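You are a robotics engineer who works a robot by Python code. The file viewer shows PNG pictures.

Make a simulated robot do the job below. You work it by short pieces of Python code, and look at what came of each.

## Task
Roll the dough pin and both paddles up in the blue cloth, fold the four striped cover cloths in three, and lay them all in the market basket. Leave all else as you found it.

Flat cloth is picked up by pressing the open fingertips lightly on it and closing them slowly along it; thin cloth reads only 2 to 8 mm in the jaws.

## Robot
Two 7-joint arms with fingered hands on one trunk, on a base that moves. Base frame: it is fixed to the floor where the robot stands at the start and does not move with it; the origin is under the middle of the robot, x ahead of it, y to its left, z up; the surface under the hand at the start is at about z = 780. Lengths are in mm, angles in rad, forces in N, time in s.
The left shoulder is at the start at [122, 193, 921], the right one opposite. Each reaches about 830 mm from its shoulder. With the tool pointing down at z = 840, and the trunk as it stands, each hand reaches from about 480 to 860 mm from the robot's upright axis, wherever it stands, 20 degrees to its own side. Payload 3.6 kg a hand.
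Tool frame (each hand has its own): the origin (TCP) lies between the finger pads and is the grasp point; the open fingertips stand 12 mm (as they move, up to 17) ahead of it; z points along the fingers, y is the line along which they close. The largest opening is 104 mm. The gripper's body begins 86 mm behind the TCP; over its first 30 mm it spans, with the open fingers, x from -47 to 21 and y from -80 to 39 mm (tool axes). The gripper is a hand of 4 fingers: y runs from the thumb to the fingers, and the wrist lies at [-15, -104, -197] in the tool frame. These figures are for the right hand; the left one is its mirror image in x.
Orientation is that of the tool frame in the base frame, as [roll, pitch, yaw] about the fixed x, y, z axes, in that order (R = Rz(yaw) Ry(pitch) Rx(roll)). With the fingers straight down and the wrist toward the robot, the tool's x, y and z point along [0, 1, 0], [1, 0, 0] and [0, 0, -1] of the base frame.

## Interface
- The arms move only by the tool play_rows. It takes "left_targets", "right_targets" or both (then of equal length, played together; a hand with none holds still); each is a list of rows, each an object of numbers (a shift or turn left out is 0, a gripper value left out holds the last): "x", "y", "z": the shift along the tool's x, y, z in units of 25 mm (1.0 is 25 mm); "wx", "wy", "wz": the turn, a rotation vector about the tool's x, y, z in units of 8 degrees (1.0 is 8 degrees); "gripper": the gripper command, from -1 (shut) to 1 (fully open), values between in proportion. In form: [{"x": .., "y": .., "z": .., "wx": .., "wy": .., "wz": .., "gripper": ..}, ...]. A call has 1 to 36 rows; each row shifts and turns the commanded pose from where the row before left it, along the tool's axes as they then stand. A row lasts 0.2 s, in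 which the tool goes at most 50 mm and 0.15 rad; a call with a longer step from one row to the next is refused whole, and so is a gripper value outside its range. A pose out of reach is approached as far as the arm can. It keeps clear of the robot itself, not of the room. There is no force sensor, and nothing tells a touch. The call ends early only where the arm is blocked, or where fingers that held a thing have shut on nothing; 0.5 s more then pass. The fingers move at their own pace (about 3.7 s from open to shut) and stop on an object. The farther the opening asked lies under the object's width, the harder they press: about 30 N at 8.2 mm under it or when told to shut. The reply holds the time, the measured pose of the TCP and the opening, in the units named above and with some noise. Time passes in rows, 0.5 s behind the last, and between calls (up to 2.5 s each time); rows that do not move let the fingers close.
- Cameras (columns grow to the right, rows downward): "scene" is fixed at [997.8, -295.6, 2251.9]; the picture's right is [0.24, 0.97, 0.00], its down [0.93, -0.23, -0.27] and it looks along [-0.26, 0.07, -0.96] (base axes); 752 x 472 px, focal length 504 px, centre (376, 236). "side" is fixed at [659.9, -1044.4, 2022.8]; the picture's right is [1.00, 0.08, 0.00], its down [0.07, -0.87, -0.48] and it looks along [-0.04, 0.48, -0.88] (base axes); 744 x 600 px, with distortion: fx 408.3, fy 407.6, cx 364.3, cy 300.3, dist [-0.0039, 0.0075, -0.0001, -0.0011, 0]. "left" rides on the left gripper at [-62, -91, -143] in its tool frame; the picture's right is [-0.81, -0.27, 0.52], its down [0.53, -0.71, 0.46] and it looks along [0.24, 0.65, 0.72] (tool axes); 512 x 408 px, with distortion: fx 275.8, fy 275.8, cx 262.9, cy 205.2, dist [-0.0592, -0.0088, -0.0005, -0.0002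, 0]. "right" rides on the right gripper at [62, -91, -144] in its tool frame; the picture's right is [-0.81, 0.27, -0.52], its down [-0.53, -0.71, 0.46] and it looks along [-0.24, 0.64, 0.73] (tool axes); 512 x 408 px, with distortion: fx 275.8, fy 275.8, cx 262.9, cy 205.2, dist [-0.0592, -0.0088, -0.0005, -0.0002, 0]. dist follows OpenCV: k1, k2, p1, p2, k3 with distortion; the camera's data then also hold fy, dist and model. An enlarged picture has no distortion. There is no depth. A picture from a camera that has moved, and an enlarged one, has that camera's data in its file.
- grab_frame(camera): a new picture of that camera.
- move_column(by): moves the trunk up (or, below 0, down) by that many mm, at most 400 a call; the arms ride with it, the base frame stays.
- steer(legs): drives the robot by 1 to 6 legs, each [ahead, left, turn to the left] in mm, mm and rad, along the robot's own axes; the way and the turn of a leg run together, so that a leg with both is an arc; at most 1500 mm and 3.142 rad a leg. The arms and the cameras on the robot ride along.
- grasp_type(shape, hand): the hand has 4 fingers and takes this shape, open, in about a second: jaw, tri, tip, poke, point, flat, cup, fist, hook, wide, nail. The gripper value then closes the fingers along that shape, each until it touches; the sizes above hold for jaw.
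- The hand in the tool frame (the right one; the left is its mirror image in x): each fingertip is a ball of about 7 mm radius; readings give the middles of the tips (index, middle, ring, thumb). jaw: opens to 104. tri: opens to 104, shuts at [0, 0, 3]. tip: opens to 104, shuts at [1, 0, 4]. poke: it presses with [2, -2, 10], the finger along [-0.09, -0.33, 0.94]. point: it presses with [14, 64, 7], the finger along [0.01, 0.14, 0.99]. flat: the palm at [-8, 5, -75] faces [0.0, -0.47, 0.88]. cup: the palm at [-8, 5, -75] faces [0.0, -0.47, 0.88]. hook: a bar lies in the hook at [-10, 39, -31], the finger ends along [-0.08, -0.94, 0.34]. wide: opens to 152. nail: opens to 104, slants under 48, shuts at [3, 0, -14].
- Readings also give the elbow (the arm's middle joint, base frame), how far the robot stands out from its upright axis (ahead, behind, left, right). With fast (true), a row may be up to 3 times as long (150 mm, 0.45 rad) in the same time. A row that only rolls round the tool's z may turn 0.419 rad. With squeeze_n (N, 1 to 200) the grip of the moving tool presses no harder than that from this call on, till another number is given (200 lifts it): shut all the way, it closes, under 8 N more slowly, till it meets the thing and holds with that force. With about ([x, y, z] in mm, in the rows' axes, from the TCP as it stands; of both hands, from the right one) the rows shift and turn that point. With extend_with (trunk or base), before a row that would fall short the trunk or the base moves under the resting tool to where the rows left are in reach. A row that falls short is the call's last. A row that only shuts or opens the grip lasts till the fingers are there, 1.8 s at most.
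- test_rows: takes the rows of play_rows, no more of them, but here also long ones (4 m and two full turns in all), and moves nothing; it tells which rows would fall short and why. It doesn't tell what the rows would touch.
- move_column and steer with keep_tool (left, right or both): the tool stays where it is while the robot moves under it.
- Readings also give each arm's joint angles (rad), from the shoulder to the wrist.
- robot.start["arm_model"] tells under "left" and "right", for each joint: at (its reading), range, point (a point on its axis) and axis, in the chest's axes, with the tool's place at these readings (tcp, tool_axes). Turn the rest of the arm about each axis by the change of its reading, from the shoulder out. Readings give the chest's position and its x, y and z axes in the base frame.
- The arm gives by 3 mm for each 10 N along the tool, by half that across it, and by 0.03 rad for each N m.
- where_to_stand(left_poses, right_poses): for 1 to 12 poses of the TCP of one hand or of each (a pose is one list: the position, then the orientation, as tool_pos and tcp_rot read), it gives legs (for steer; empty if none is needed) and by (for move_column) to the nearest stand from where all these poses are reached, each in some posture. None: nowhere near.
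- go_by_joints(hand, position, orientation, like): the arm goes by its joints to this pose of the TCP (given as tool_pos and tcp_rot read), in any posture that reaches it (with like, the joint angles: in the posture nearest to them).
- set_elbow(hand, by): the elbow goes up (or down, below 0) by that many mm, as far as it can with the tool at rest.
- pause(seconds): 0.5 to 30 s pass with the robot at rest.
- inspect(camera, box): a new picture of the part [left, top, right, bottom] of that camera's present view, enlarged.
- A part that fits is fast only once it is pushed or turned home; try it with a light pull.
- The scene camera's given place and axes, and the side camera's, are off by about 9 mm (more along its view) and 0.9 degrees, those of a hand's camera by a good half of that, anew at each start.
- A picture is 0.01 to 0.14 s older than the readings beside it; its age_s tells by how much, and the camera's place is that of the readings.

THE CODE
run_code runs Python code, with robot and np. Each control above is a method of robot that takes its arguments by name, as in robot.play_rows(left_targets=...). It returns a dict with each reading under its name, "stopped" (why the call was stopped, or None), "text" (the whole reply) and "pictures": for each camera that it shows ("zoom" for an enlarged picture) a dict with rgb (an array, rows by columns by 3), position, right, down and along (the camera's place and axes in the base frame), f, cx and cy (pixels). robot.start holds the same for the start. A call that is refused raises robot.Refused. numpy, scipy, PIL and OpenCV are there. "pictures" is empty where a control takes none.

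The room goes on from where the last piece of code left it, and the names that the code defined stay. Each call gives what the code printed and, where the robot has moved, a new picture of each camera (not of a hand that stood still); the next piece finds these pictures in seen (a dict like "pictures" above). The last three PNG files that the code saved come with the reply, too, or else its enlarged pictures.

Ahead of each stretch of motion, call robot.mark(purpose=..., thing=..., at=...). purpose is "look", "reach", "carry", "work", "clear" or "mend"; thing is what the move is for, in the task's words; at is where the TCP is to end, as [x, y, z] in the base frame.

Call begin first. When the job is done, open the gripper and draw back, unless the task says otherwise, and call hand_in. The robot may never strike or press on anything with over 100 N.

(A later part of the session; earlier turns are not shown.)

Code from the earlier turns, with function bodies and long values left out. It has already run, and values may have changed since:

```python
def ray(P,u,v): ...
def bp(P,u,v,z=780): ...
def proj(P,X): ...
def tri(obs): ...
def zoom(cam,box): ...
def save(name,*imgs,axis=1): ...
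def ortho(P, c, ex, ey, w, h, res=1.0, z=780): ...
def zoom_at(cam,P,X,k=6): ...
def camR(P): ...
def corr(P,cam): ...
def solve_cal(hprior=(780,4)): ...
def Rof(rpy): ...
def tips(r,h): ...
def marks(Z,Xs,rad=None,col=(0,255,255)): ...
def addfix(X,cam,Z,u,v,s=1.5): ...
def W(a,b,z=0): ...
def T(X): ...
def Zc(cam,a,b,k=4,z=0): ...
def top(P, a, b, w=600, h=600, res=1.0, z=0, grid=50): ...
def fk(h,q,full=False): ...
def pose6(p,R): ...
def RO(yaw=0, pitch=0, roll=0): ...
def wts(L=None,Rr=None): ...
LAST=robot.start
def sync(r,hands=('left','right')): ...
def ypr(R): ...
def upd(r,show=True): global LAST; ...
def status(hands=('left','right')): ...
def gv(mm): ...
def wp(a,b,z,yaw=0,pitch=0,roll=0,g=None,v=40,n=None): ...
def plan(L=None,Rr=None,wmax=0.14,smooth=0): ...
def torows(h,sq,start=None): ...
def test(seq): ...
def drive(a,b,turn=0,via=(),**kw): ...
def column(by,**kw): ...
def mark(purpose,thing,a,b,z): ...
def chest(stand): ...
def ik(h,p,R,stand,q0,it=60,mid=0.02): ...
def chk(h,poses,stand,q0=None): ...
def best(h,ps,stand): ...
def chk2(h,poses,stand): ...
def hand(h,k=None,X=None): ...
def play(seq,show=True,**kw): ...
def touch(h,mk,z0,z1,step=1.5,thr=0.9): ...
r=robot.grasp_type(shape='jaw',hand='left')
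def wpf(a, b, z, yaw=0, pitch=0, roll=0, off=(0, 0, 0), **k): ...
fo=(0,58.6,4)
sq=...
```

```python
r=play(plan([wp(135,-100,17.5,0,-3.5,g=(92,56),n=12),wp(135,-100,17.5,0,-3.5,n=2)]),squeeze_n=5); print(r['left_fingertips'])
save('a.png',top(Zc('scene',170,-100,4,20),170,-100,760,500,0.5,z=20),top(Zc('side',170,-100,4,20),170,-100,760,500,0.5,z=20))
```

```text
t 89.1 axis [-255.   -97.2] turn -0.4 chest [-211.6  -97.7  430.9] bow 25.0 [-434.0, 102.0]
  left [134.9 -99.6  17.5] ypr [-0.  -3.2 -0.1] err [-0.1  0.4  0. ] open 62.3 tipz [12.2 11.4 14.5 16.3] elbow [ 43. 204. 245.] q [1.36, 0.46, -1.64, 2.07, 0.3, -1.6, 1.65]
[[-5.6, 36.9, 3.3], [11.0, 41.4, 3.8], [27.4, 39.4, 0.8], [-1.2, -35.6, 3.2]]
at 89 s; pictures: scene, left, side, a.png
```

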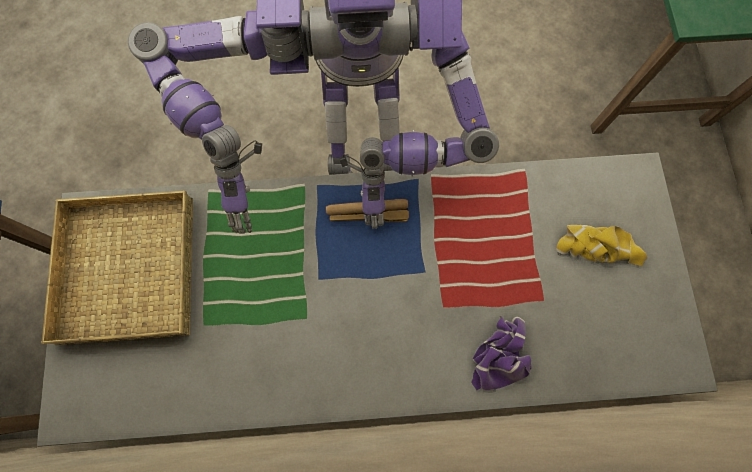

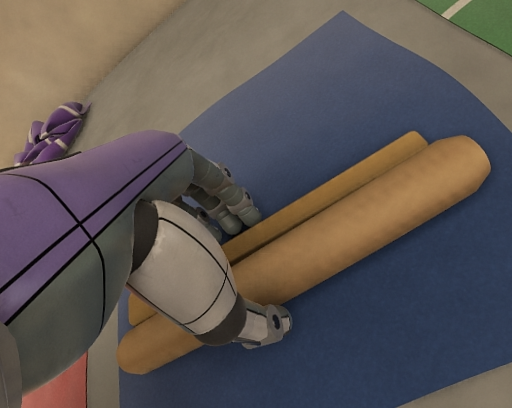

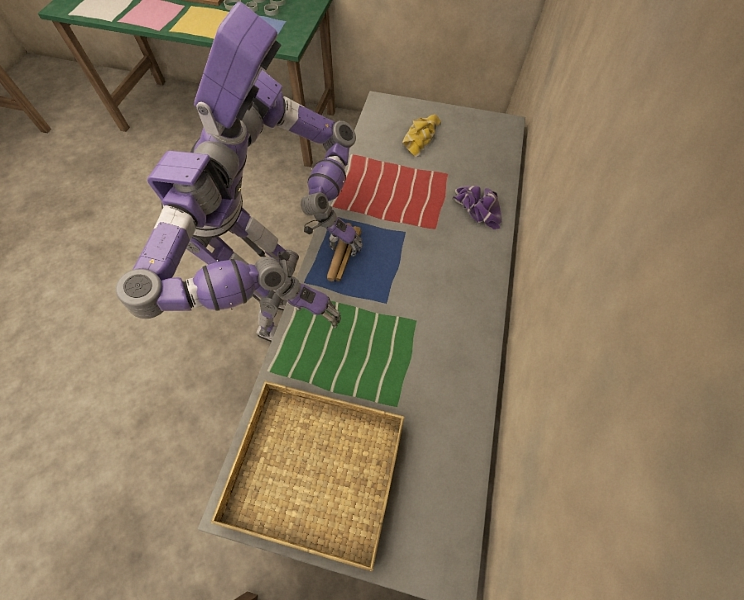

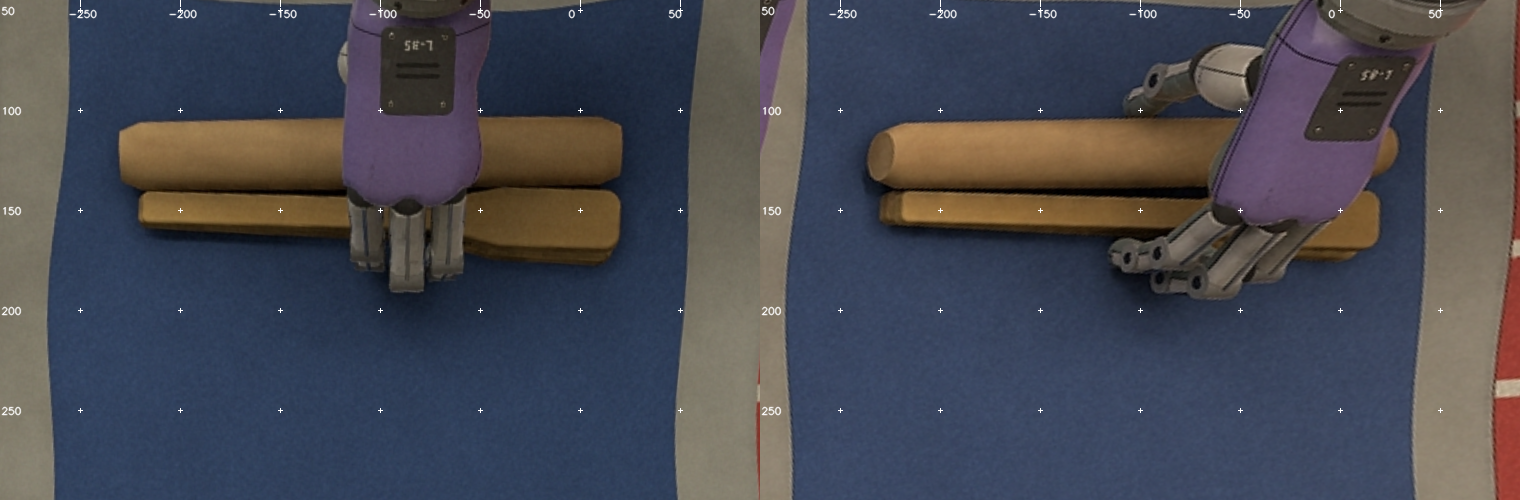

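```python
mark('clear','paddles and dough pin',120,-90,65)
play(plan([wp(135,-100,17.5,0,-3.5,g=74,n=2),wp(134,-100,58,0,-2,v=18)]),show=False,squeeze_n=200)
mark('reach','blue cloth',62,2,12)
sq=plan([wp(90,-30,72,0,1.5,g=30,v=30),wp(62,2,60,0,1.5,v=20),wp(62,2,28,0,1.5,v=14)],[wp(90,-270,100,0,1.5,g=30,v=45),wp(58,-206,60,0,1.5,v=30),wp(55,-206,28,0,1.5,v=14)],smooth=1)
print(test(sq)['text'])
r=play(sq); print(r['left_fingertips'],r['right_fingertips'])
Lc=hand('left'); Rc=hand('right')
save('a.png',top(Lc,80,-100,800,300,0.5,z=1),top(Rc,80,-100,800,300,0.5,z=1),top(Zc('scene',80,-100,4),80,-100,800,300,0.5,z=1),axis=0)
```

```text
left hand would fall short: row 8 (row 8: joint 4 at its end (1 is at the shoulder); short by 13.0 mm and 0.0 rad; another posture of the arm reaches the last pose; with extend_with the robot looks for a place from which the rows are in reach)
right hand would fall short: row 3, 4, 5, 6, 7, 8 (row 3: joint 4 at its end (1 is at the shoulder); short by 15.0 mm and 0.0 rad; another posture of the arm reaches the last pose; with extend_with the robot looks for a place from which the rows are in reach)
left fingertips at the last pose, as now bent (base frame): [[506.0, -89.0, 806.0], [510.0, -73.0, 806.0], [513.0, -56.0, 809.0], [420.0, -69.0, 805.0]]
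right fingertips at the last pose, as now bent (base frame): [[481.0, -284.0, 809.0], [480.0, -301.0, 808.0], [477.0, -318.0, 812.0], [365.0, -271.0, 807.0]]
: [[0.8922, -0.1575, -0.4232], [0.1738, 0.9848, 0.0001], [0.4168, -0.0736, 0.906]]
t 92.4 axis [-255.   -97.2] turn -0.4 chest [-211.7  -97.8  430.6] bow 25.0 [-434.0, 102.0]
  left [106.9 -57.4  66.8] ypr [ 0.1  0.2 -0.1] err [0. 0. 0.] open 31.9 tipz [62.6 63.7 66.1 63.8] elbow [ 31. 246. 262.] q [1.39, 0.6, -1.63, 2.35, 0.27, -1.73, 1.68]
  right [ 123.2 -349.1  133.2] ypr [-0.   0.6 -0.1] err [0. 0. 0.] open 45.2 tipz [130.1 129.6 133.5 130. ] elbow [-135. -598.  409.] q [1.97, 1.45, -1.96, 2.51, 0.56, -1.09, 1.34]
[[-5.6, 22.8, 4.3], [10.9, 23.3, 3.2], [28.0, 23.4, 0.7], [0.4, -26.2, 2.9]] [[5.8, 27.6, 3.4], [-11.5, 27.7, 3.9], [-26.7, 28.2, 0.1], [0.4, -30.0, 2.9]]
at 92 s; pictures: scene, right, left, side, a.png
```

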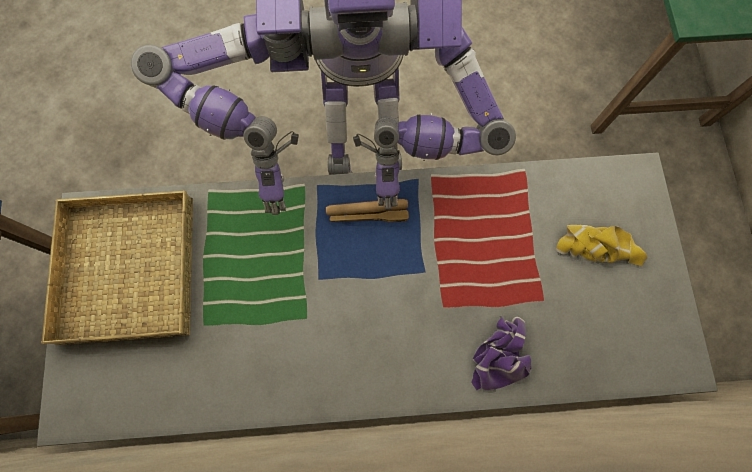

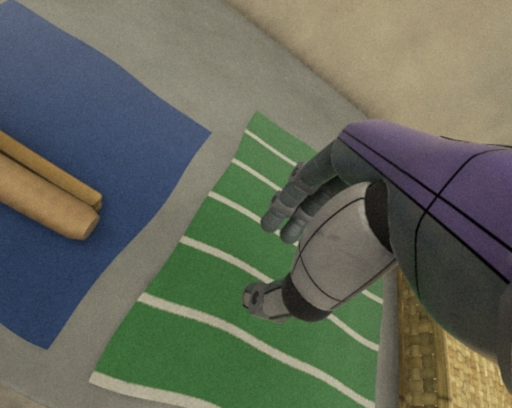

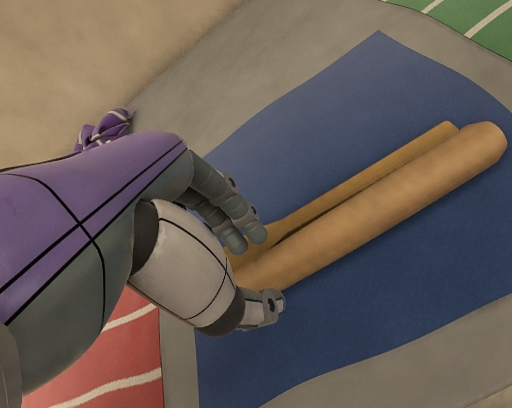

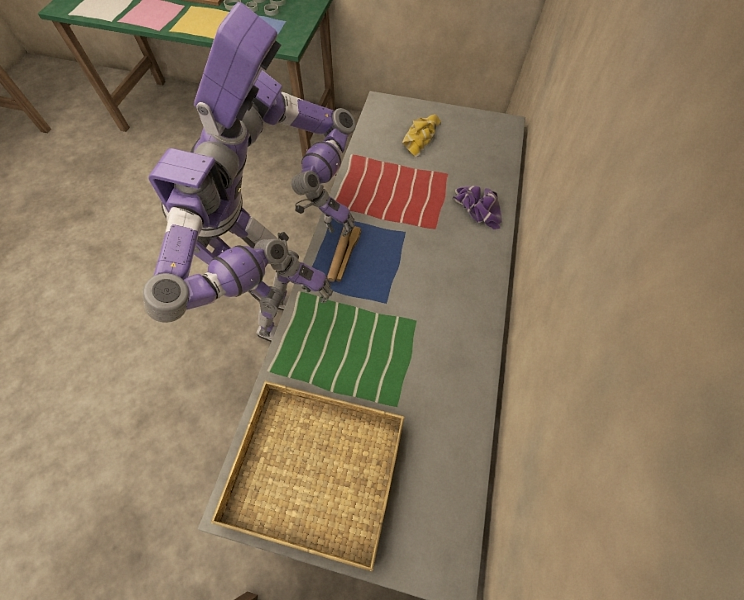

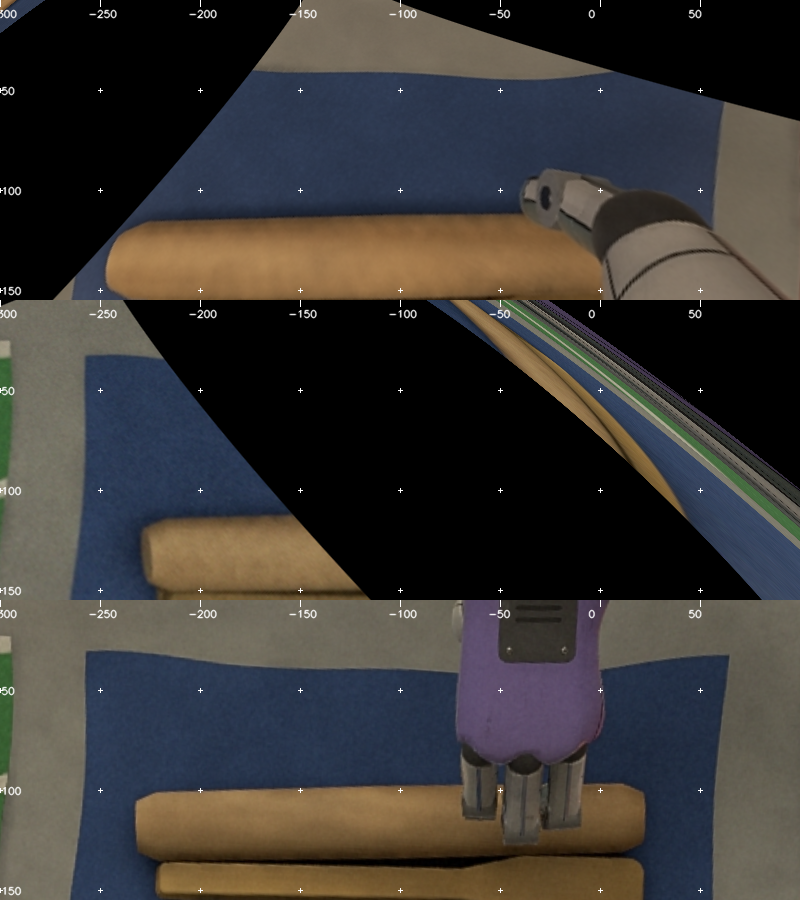

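```python
class NoGo(Exception): pass
def go(L=None,Rr=None,smooth=0,wmax=0.14,show=True,**kw):
    sq=plan(L,Rr,wmax,smooth); t=test(sq)['text']
    if 'every row is in reach' not in t:
        print(t); raise NoGo()
    r=play(sq,show,**kw)
    if r.get('stopped') or 'short' in r['text']: raise NoGo()
    return r
mark('reach','blue cloth',62,2,12)
drive(-310,-100,0)
r=go([wp(60,-10,55,0,1.5,g=28,v=25),wp(62,2,28,0,1.5,v=14)],[wp(57,-225,60,0,1.5,g=28,v=35),wp(55,-206,28,0,1.5,v=14)],smooth=1)
print(r['left_fingertips'],r['right_fingertips'])
Lc=hand('left'); Rc=hand('right')
save('a.png',top(Lc,80,-100,800,300,0.5,z=1),top(Rc,80,-100,800,300,0.5,z=1),top(Zc('scene',80,-100,4),80,-100,800,300,0.5,z=1),axis=0)
```

```text
t 93.8 axis [-306.7  -98.3] turn 0.3 chest [-266.7 -100.5  430.7] bow 25.0 [-434.0, 102.0]
  left [ 51.8 -57.5  67.1] ypr [0.6 0.2 0. ] err [0. 0. 0.] open 29.6 tipz [63.  63.3 66.5 64. ] elbow [-26. 245. 262.] q [1.39, 0.6, -1.63, 2.35, 0.27, -1.73, 1.67]
  right [  71.2 -349.1  133.7] ypr [ 0.5  0.6 -0. ] err [0. 0. 0.] open 31.0 tipz [129.8 130.2 134.  131.3] elbow [-184. -600.  409.] q [1.98, 1.45, -1.96, 2.51, 0.56, -1.09, 1.34]
right hand would fall short: row 2 (row 2: joint 4 at its end (1 is at the shoulder); short by 29.0 mm and 0.0 rad; another posture of the arm reaches the last pose; with extend_with the robot looks for a place from which the rows are in reach)
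left fingertips at the last pose, as now bent (base frame): [[486.0, -86.0, 805.0], [489.0, -69.0, 805.0], [493.0, -53.0, 808.0], [443.0, -72.0, 805.0]]
right fingertips at the last pose, as now bent (base frame): [[447.0, -278.0, 805.0], [444.0, -295.0, 805.0], [441.0, -311.0, 809.0], [401.0, -277.0, 805.0]]
Traceback (most recent call last):
  File "code35", line 12, in <module>
    r=go([wp(60,-10,55,0,1.5,g=28,v=25),wp(62,2,28,0,1.5,v=14)],[wp(57,-225,60,0,1.5,g=28,v=35),wp(55,-206,28,0,1.5,v=14)],smooth=1)
  File "code35", line 6, in go
    print(t); raise NoGo()
              ^^^^^^^^^^^^
NoGo
at 94 s; pictures: scene, right, left, side
```

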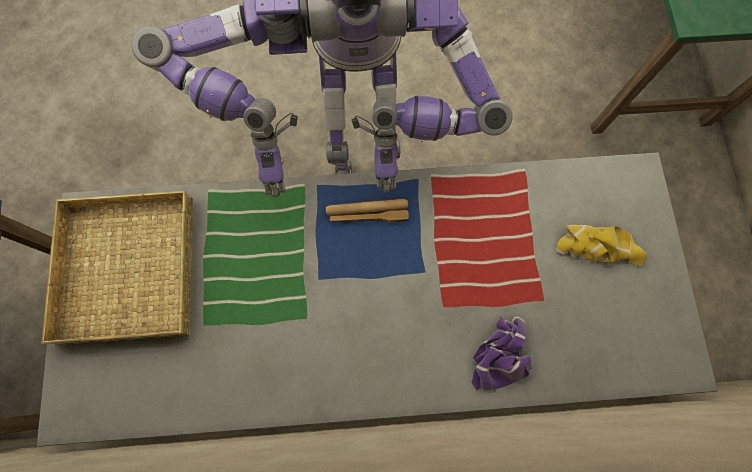

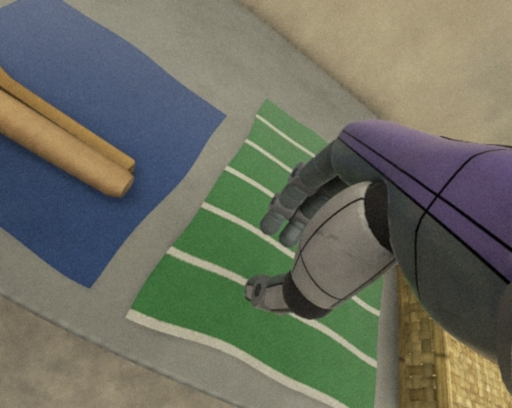

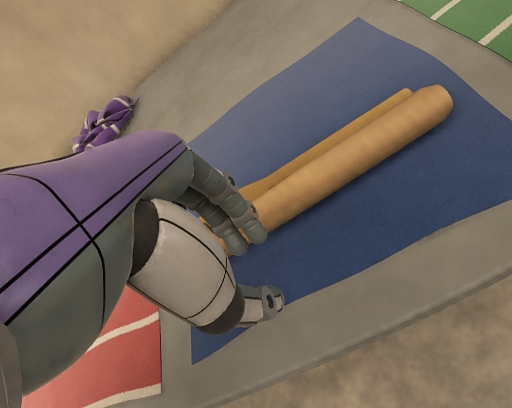

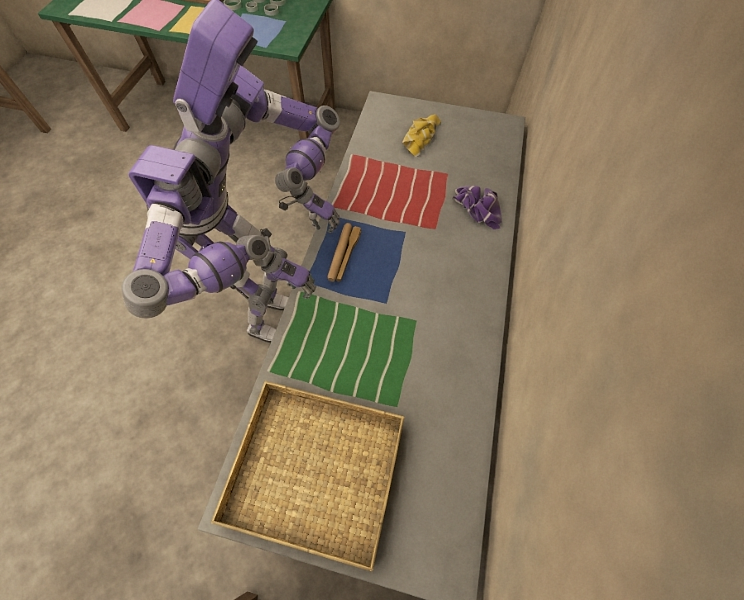

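```python
r=go([wp(56,-35,60,0,1.5,g=28,v=25),wp(60,-10,50,0,1.5,v=25),wp(62,2,28,0,1.5,v=14)],[wp(80,-320,70,0,1.5,g=28,v=35),wp(62,-225,45,0,1.5,v=35),wp(55,-206,28,0,1.5,v=14)],smooth=1)
print(r['left_fingertips'],r['right_fingertips'])
Lc=hand('left'); Rc=hand('right')
save('a.png',top(Lc,80,-100,800,300,0.5,z=1),top(Rc,80,-100,800,300,0.5,z=1),top(Zc('scene',80,-100,4),80,-100,800,300,0.5,z=1),axis=0)
```

```text
t 95.7 axis [-307.   -98.2] turn 0.3 chest [-265.9 -100.3  430.7] bow 25.0 [-434.0, 102.0]
  left [61.9  2.4 27.3] ypr [ 0.1  1.1 -0.1] err [-0.1  0.4 -0.7] open 28.4 tipz [23.7 23.6 26.7 23.5] elbow [-68. 302. 273.] q [1.33, 0.82, -1.68, 2.32, 0.14, -1.48, 1.64]
  right [  55.6 -206.    27.4] ypr [-0.   1.3 -0.1] err [ 0.6 -0.  -0.6] open 29.0 tipz [24.1 24.  28.  24.1] elbow [ -32. -494.  315.] q [1.6, 0.78, -2.0, 2.34, 0.18, -1.46, 1.85]
[[-5.3, 21.6, 4.0], [10.8, 21.1, 4.1], [28.0, 21.2, 1.0], [-0.7, -22.6, 3.4]] [[6.5, 21.1, 3.8], [-10.6, 20.4, 3.9], [-27.3, 21.6, -0.1], [0.0, -22.2, 2.8]]
at 96 s; pictures: scene, right, left, side, a.png
```

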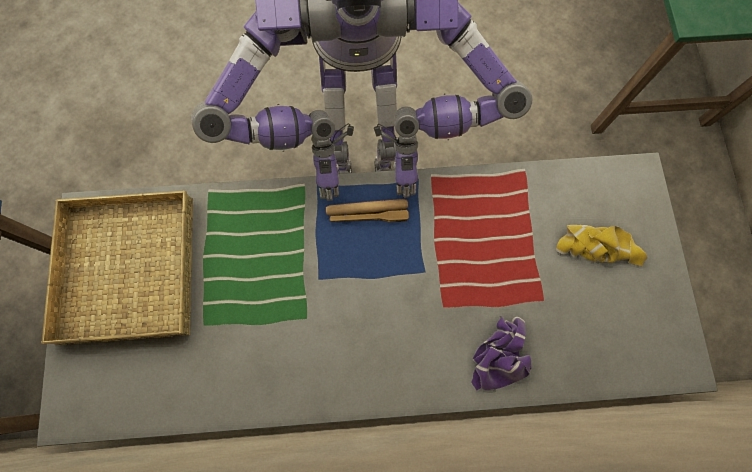

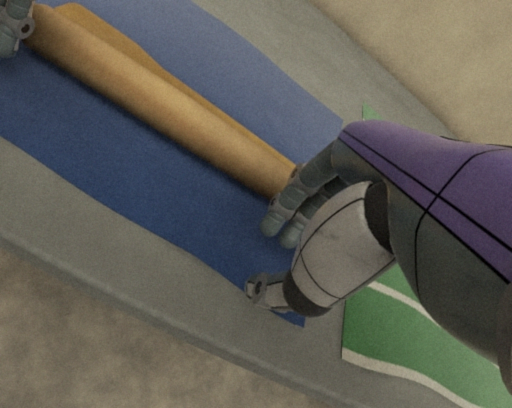

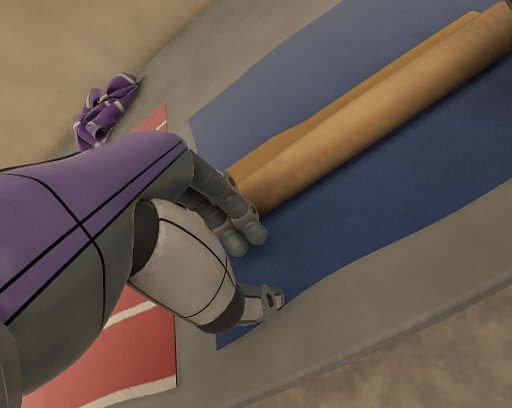

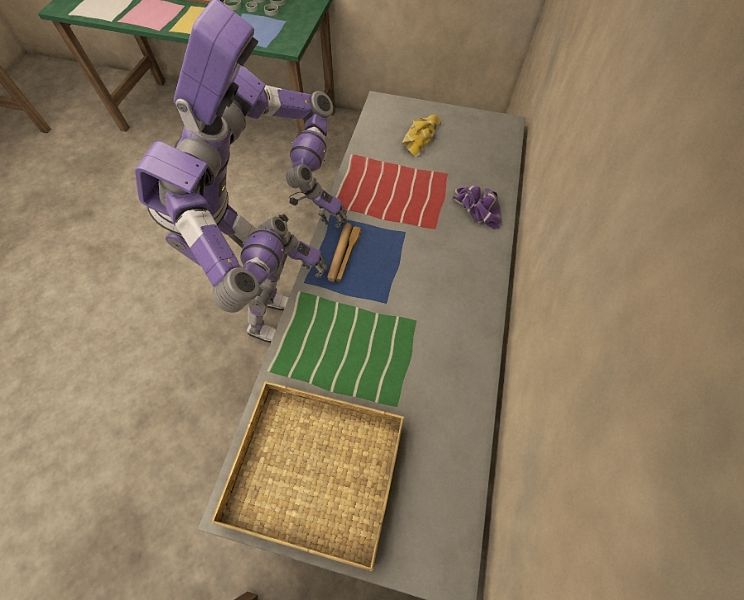

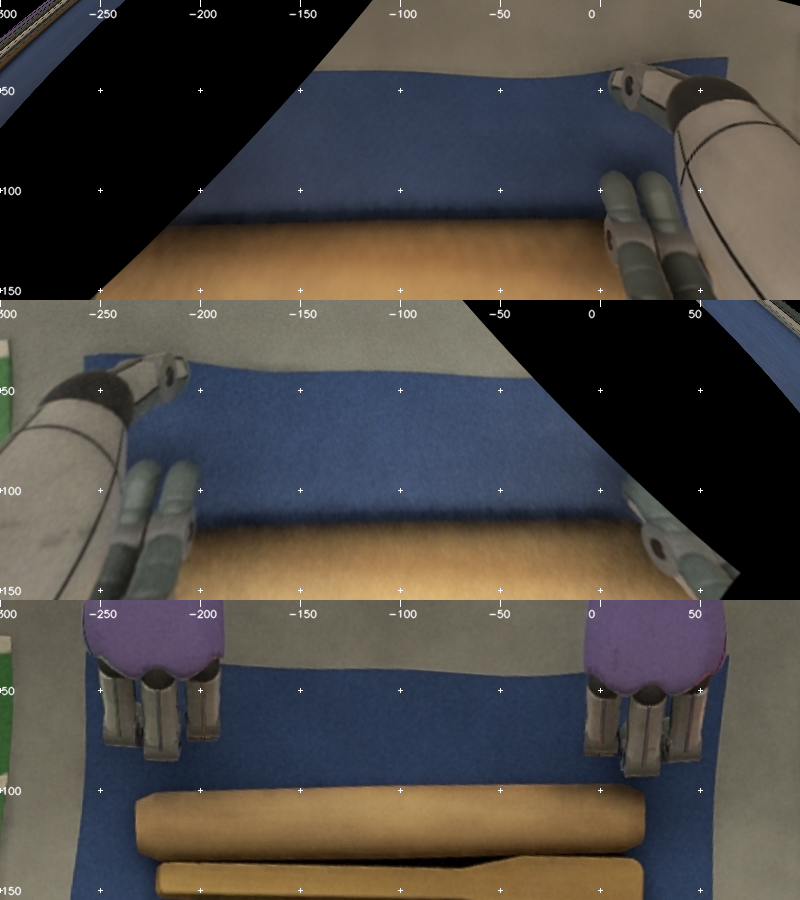

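```python
r=go([wp(65.5,2,15,0,1.5,v=7),wp(65.5,2,10.5,0,1.5,v=3)],[wp(60,-206,15,0,1.5,v=7),wp(60,-206,10.5,0,1.5,v=3)])
mark('reach','blue cloth',78,2,11)
r=go([wp(77,2,10.5,0,1.5,g=(28,0),n=7),wp(78,2,10.5,0,1.5,n=3)],[wp(72,-206,10.5,0,1.5,g=(28,0),n=7),wp(73,-206,10.5,0,1.5,n=3)],squeeze_n=20)
print(r['left_fingertips'],r['right_fingertips'])
def hz(h):
    return corr(zoom(h,[150,180,360,348] if h=='left' else [160,180,370,348]),h)
save('a.png',hz('right'),hz('left'))
```

```text
t 97.0 axis [-307.   -98.2] turn 0.3 chest [-266.1 -100.5  430.2] bow 25.1 [-434.0, 102.0]
  left [65.5  1.9 11.6] ypr [ 0.1  1.1 -0.1] err [ 0.  -0.1  1.1] open 28.4 tipz [ 8.   7.9 11.   7.8] elbow [-68. 299. 270.] q [1.33, 0.81, -1.71, 2.27, 0.12, -1.44, 1.66]
  right [  60.1 -205.9   11.4] ypr [-0.   1.3 -0.1] err [0.1 0.1 0.9] open 29.0 tipz [ 8.1  8.  12.   8. ] elbow [ -33. -491.  308.] q [1.57, 0.77, -2.0, 2.29, 0.15, -1.43, 1.86]
STOPPED: stopped in row 10 (right hand): the held thing left the tool; the commanded pose is now the measured one
: [[0.8942, -0.1492, -0.4222], [0.1646, 0.9864, 0.0], [0.4164, -0.0695, 0.9065]]
stopped in row 10 (right hand): the held thing left the tool; the commanded pose is now the measured one
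t 99.6 axis [-307.   -98.2] turn 0.3 chest [-266.2 -100.4  431.2] bow 25.0 [-435.0, 101.0]
  left [77.6  1.8 10.8] ypr [ 0.1  1.1 -0.1] err [0. 0. 0.] open 0.0 tipz [ 7.6  7.3 10.   7.6] elbow [-64. 296. 272.] q [1.34, 0.8, -1.7, 2.23, 0.14, -1.42, 1.64]
  right [  72.5 -205.4   11.7] ypr [ 0.1  1.3 -0.1] err [0. 0. 0.] open 0.0 tipz [ 6.7  8.2 10.9  7.6] elbow [ -28. -489.  314.] q [1.6, 0.76, -2.0, 2.26, 0.18, -1.39, 1.85]
Traceback (most recent call last):
  File "code37", line 4, in <module>
    r=go([wp(77,2,10.5,0,1.5,g=(28,0),n=7),wp(78,2,10.5,0,1.5,n=3)],[wp(72,-206,10.5,0,1.5,g=(28,0),n=7),wp(73,-206,10.5,0,1.5,n=3)],squeeze_n=20)
  File "code35", line 8, in go
    if r.get('stopped') or 'short' in r['text']: raise NoGo()
                                                 ^^^^^^^^^^^^
NoGo
at 100 s; pictures: scene, right, left, side
```

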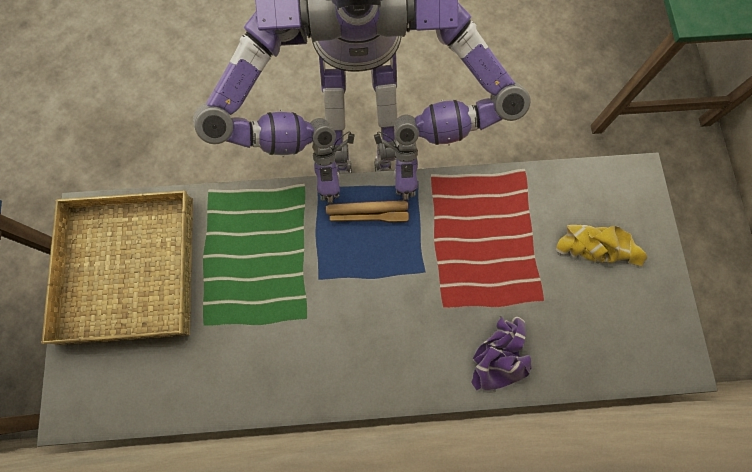

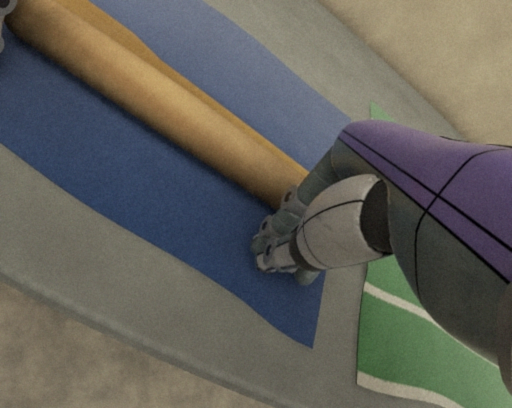

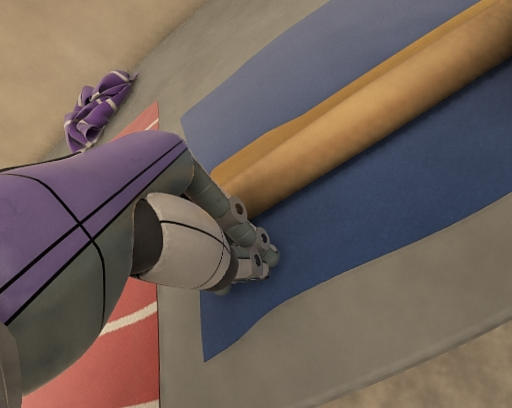

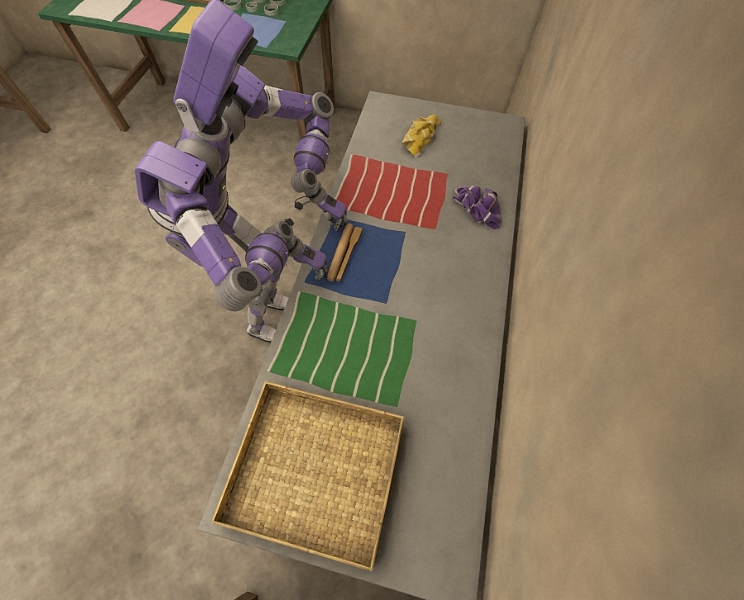

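```python
def hz(h):
    return corr(zoom(h,[150,180,360,348] if h=='left' else [160,180,370,348]),h)
save('a.png',hz('right'),hz('left'))
Lc=hand('left'); Rc=hand('right')
save('b.png',top(Lc,80,-100,800,300,0.5,z=1),top(Rc,80,-100,800,300,0.5,z=1),top(Zc('side',80,-100,5),80,-100,800,300,0.5,z=1),axis=0)
print(LAST['left_fingertips'],LAST['right_fingertips'])
```

```text
[[-7.8, 2.0, 3.3], [11.8, 0.8, 3.5], [28.2, 0.2, 0.7], [0.5, -0.5, 3.2]] [[7.3, 5.0, 5.1], [-11.1, 1.6, 3.6], [-27.5, -0.2, 0.9], [-0.7, -1.5, 4.1]]
at 100 s; pictures: a.png, b.png
```

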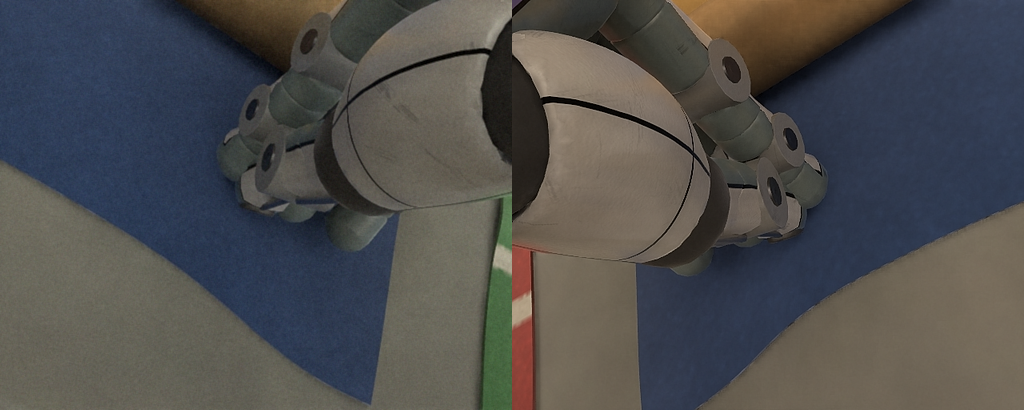

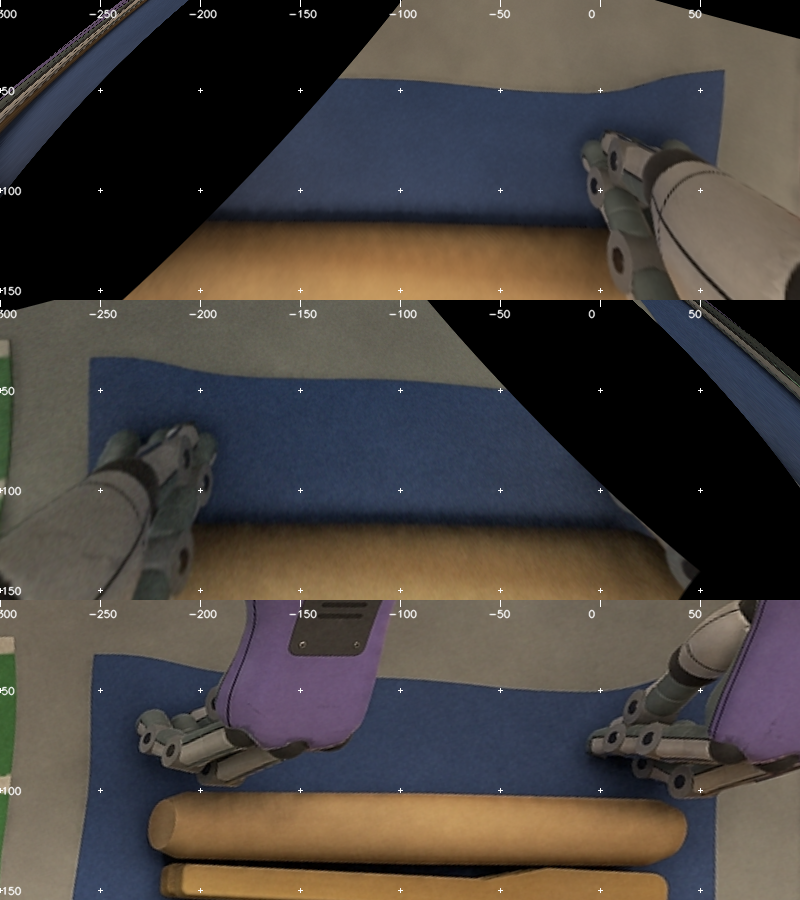

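```python
mark('mend','blue cloth',66,4,8)
r=go([wp(72,4,17,0,3,g=32,n=2),wp(64,6,17,0,3,n=3),wp(64,6,8,0,3,v=3)],[wp(68,-208,17,0,3,g=34,n=2),wp(61,-210,17,0,3,n=3),wp(61,-210,8,0,3,v=3)])
print(r['left_fingertips'],r['right_fingertips'])
Lc=hand('left'); Rc=hand('right'); i1=[top(Lc,60,-100,800,200,0.5,z=1),top(Rc,60,-100,800,200,0.5,z=1)]
r=go([wp(72,6,8,0,3,g=(32,12),n=6)],[wp(70,-210,8,0,3,g=(34,12),n=6)],squeeze_n=200)
print(r['left_fingertips'],r['right_fingertips'])
Lc=hand('left'); Rc=hand('right')
save('a.png',hz('right'),hz('left'))
save('b.png',*i1,top(Lc,60,-100,800,200,0.5,z=1),top(Rc,60,-100,800,200,0.5,z=1),axis=0)
```

```text
t 101.9 axis [-307.   -98.2] turn 0.3 chest [-267.  -100.4  431.4] bow 24.9 [-435.0, 101.0]
  left [63.7  5.5 11.9] ypr [-0.   2.8  0.1] err [-0.3 -0.5  3.9] open 31.6 tipz [ 9.5  8.6 12.8  7.8] elbow [-73. 301. 268.] q [1.3, 0.82, -1.71, 2.28, 0.06, -1.45, 1.66]
  right [  60.8 -209.5   11.7] ypr [0.1 2.8 0.2] err [-0.2  0.5  3.7] open 34.8 tipz [ 9.   8.6 12.7  8.2] elbow [ -37. -494.  308.] q [1.56, 0.78, -2.02, 2.29, 0.1, -1.42, 1.87]
[[-5.6, 23.0, 3.5], [10.6, 22.2, 4.4], [27.6, 23.8, 0.3], [-0.1, -24.5, 2.9]] [[5.7, 24.5, 3.9], [-11.0, 22.8, 4.2], [-26.9, 25.6, 0.2], [0.3, -25.3, 2.3]]
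t 103.6 axis [-307.   -98.3] turn 0.3 chest [-266.3 -100.5  431.2] bow 25.0 [-435.0, 101.0]
  left [71.8  5.5  9.9] ypr [0.1 3.1 0.1] err [-0.2 -0.5  1.9] open 9.3 tipz [ 7.2  8.  10.  10.1] elbow [-72. 300. 268.] q [1.3, 0.82, -1.7, 2.26, 0.07, -1.43, 1.65]
  right [  70.  -210.     8.4] ypr [-0.   3.1  0.1] err [0.  0.  0.4] open 13.6 tipz [ 6.6  8.2  8.6 10.5] elbow [ -36. -494.  308.] q [1.56, 0.78, -2.01, 2.26, 0.11, -1.4, 1.86]
[[-6.0, 10.3, 3.2], [11.0, 8.7, 2.4], [27.8, 8.4, 0.4], [-1.2, -3.1, -0.4]] [[5.8, 9.4, 2.3], [-11.3, 10.0, 0.7], [-26.4, 10.8, 0.3], [1.3, 0.8, -2.1]]
at 104 s; pictures: scene, right, left, side, a.png, b.png
```

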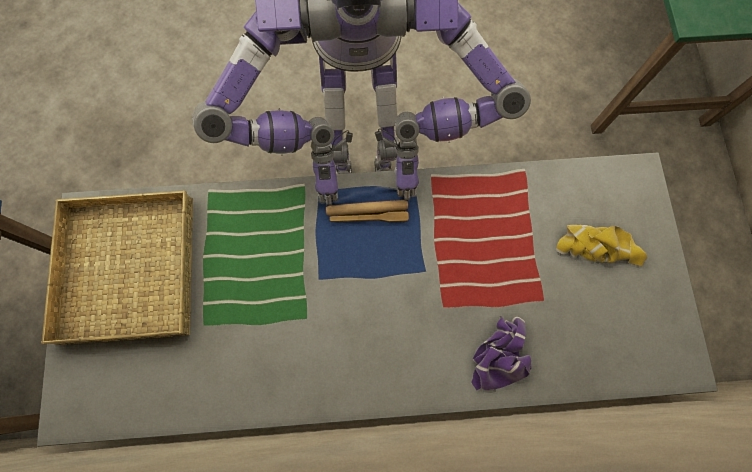

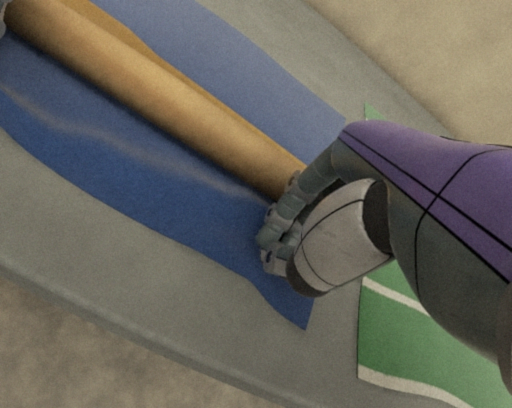

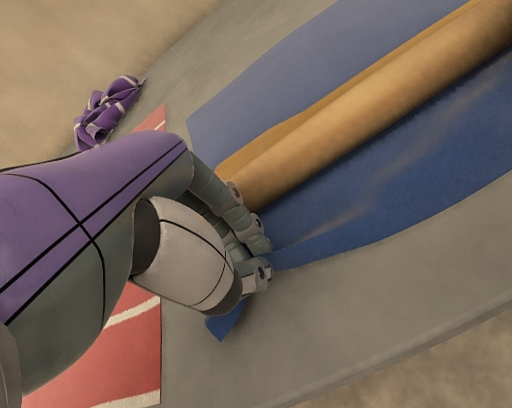

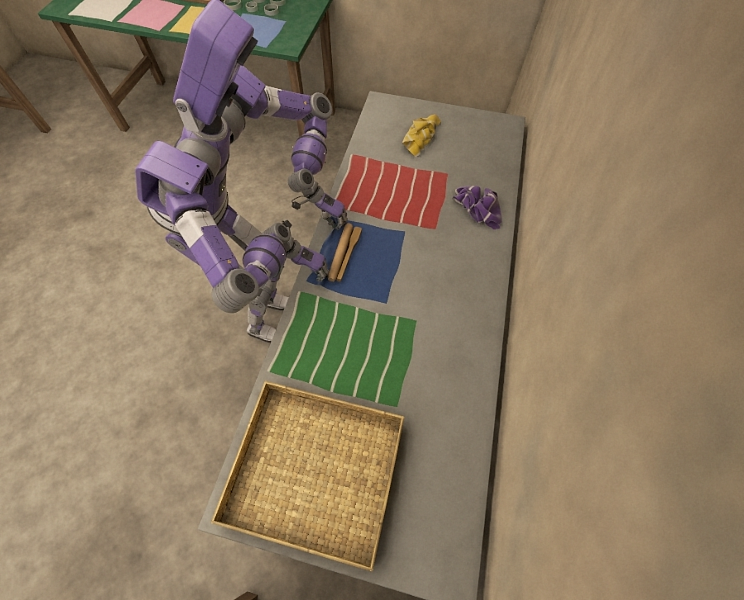

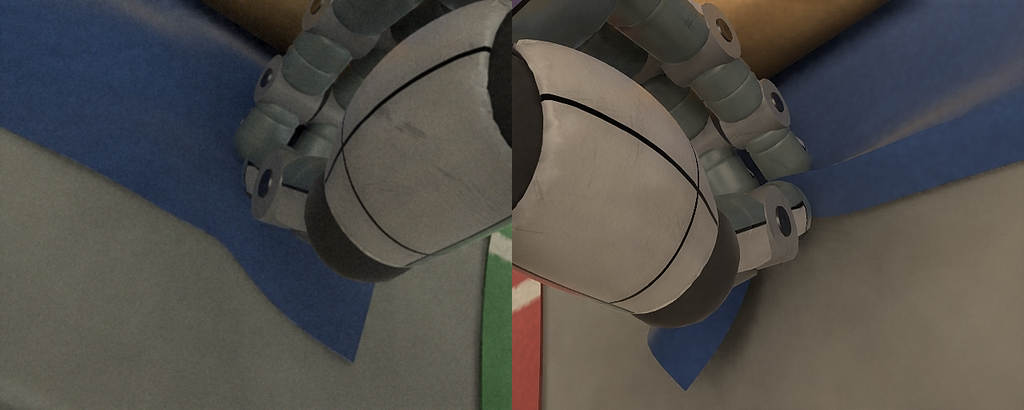

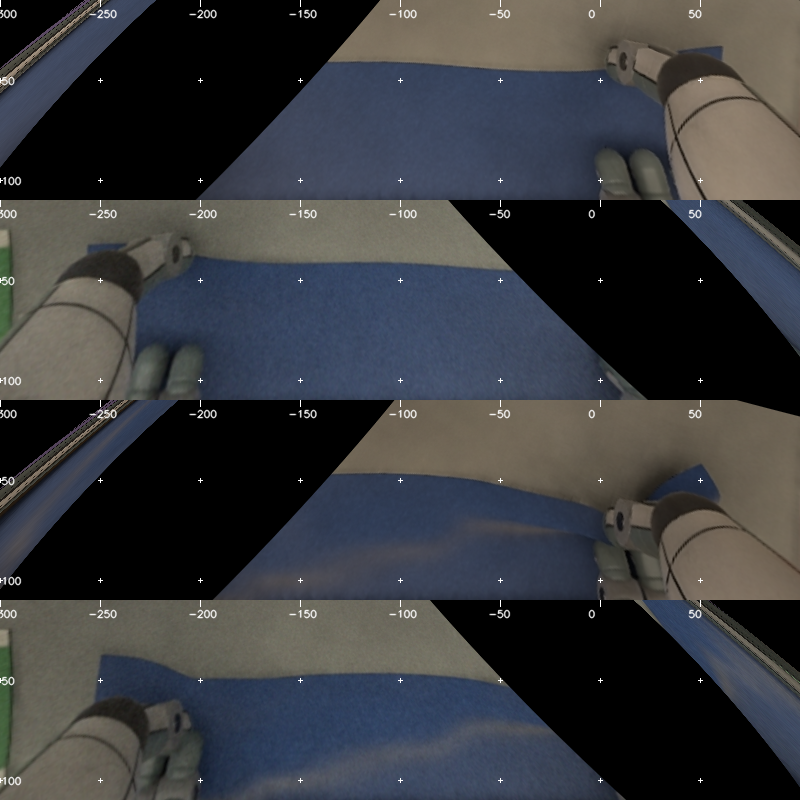

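```python
r=go([wp(74,6,9.5,0,3,g=0,n=4)],[wp(70,-210,18,0,2,g=36,n=4)],squeeze_n=200)
print(r['left_fingertips'])
r=go([wp(72,6,38,0,0,v=7)],[wp(52,-205,20,0,2,v=7)])
print(r['left_fingertips'],r['right_fingertips'])
save('a.png',hz('right'),hz('left'),Zc('side',70,-100,6,20))
```

```text
t 105.0 axis [-307.   -98.2] turn 0.3 chest [-266.2 -100.3  431.8] bow 24.9 [-435.0, 101.0]
  left [73.5  6.5 10.1] ypr [0.1 3.  0.2] err [-0.5  0.5  0.6] open 2.0 tipz [ 5.9  9.  10.2  9.2] elbow [-72. 300. 269.] q [1.3, 0.82, -1.7, 2.25, 0.07, -1.42, 1.65]
  right [  70.5 -210.    17.5] ypr [-0.1  2.   0.3] err [ 0.5 -0.  -0.5] open 37.4 tipz [14.4 14.6 18.4 13.9] elbow [ -32. -494.  318.] q [1.6, 0.79, -2.01, 2.28, 0.16, -1.4, 1.86]
[[-6.8, 8.7, 4.6], [10.2, 4.1, 1.3], [28.0, 3.0, 0.1], [-1.1, -3.3, 0.7]]
t 106.5 axis [-307.   -98.2] turn 0.3 chest [-265.8 -100.4  430.8] bow 25.0 [-435.0, 101.0]
  left [71.3  5.7 37.7] ypr [ 0.1 -0.1 -0. ] err [-0.7 -0.3 -0.3] open 0.3 tipz [33.1 35.6 38.  37. ] elbow [-63. 304. 284.] q [1.38, 0.83, -1.67, 2.32, 0.23, -1.47, 1.61]
  right [  52.4 -204.7   19.5] ypr [-0.1  2.   0.3] err [ 0.4  0.3 -0.5] open 37.1 tipz [16.4 16.6 20.4 15.8] elbow [ -34. -492.  309.] q [1.57, 0.78, -2.01, 2.33, 0.13, -1.46, 1.87]
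[[-6.8, 8.7, 4.6], [11.1, 2.7, 2.1], [28.4, 1.6, -0.3], [-1.1, -3.3, 0.7]] [[5.7, 24.9, 4.0], [-10.4, 25.4, 3.7], [-26.4, 25.6, -0.1], [-0.2, -25.4, 2.8]]
at 107 s; pictures: scene, right, left, side, a.png
```

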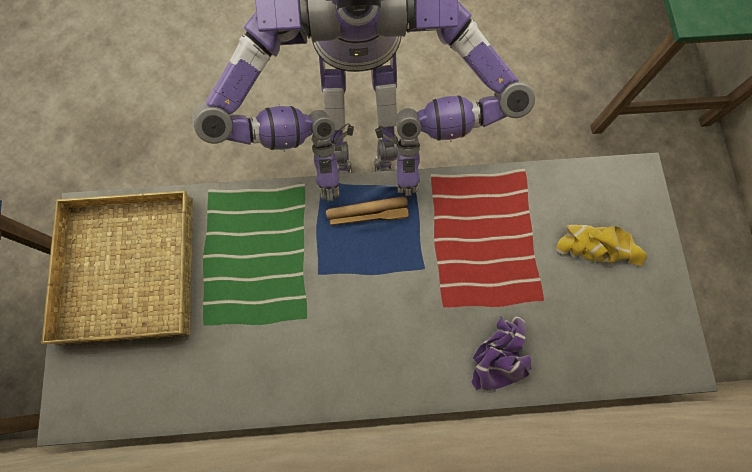

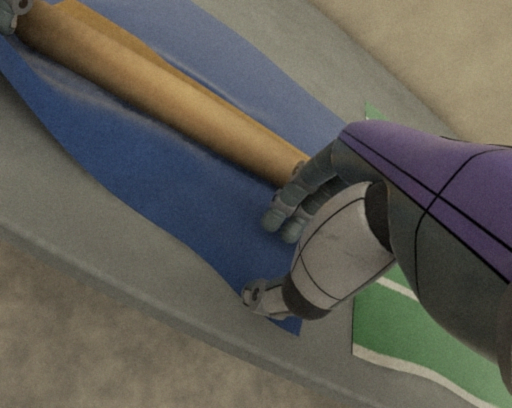

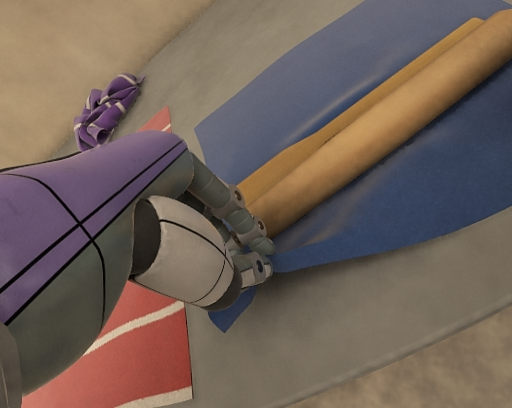

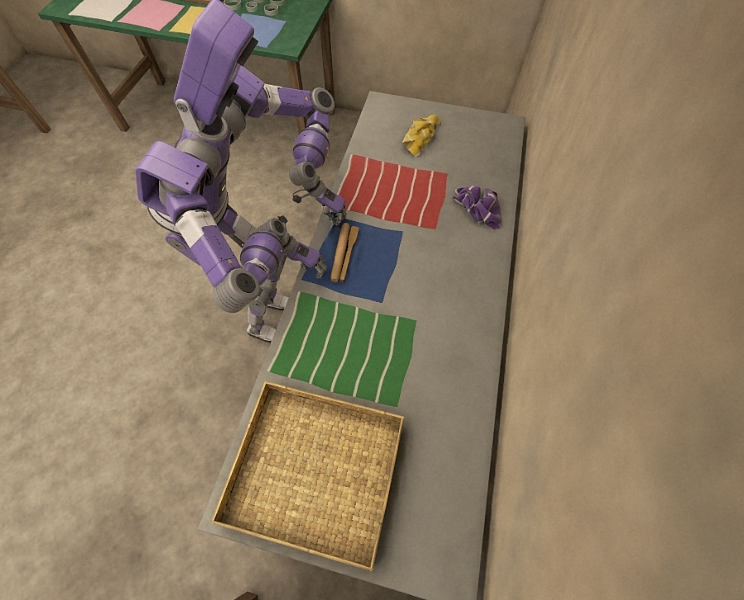

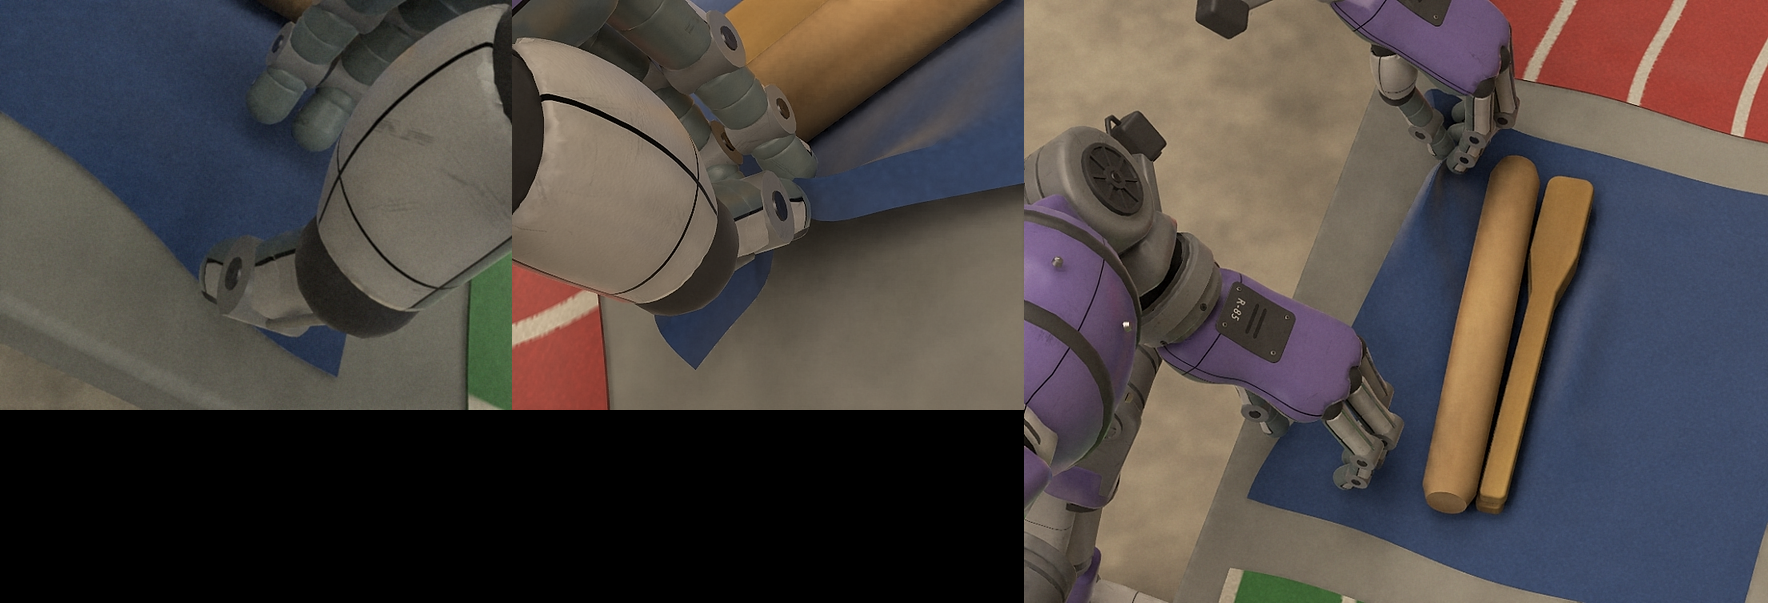

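```python
Rc=hand('right')
save('a.png',top(Zc('scene',170,-100,4),170,-100,760,720,0.5,z=1),top(Zc('side',170,-100,4),170,-100,760,720,0.5,z=1))
save('b.png',top(Rc,80,-100,800,340,0.5,z=1),top(Zc('scene',140,-100,4),140,-100,800,240,0.5,z=18),axis=0)
```

```text
at 107 s; pictures: a.png, b.png
```

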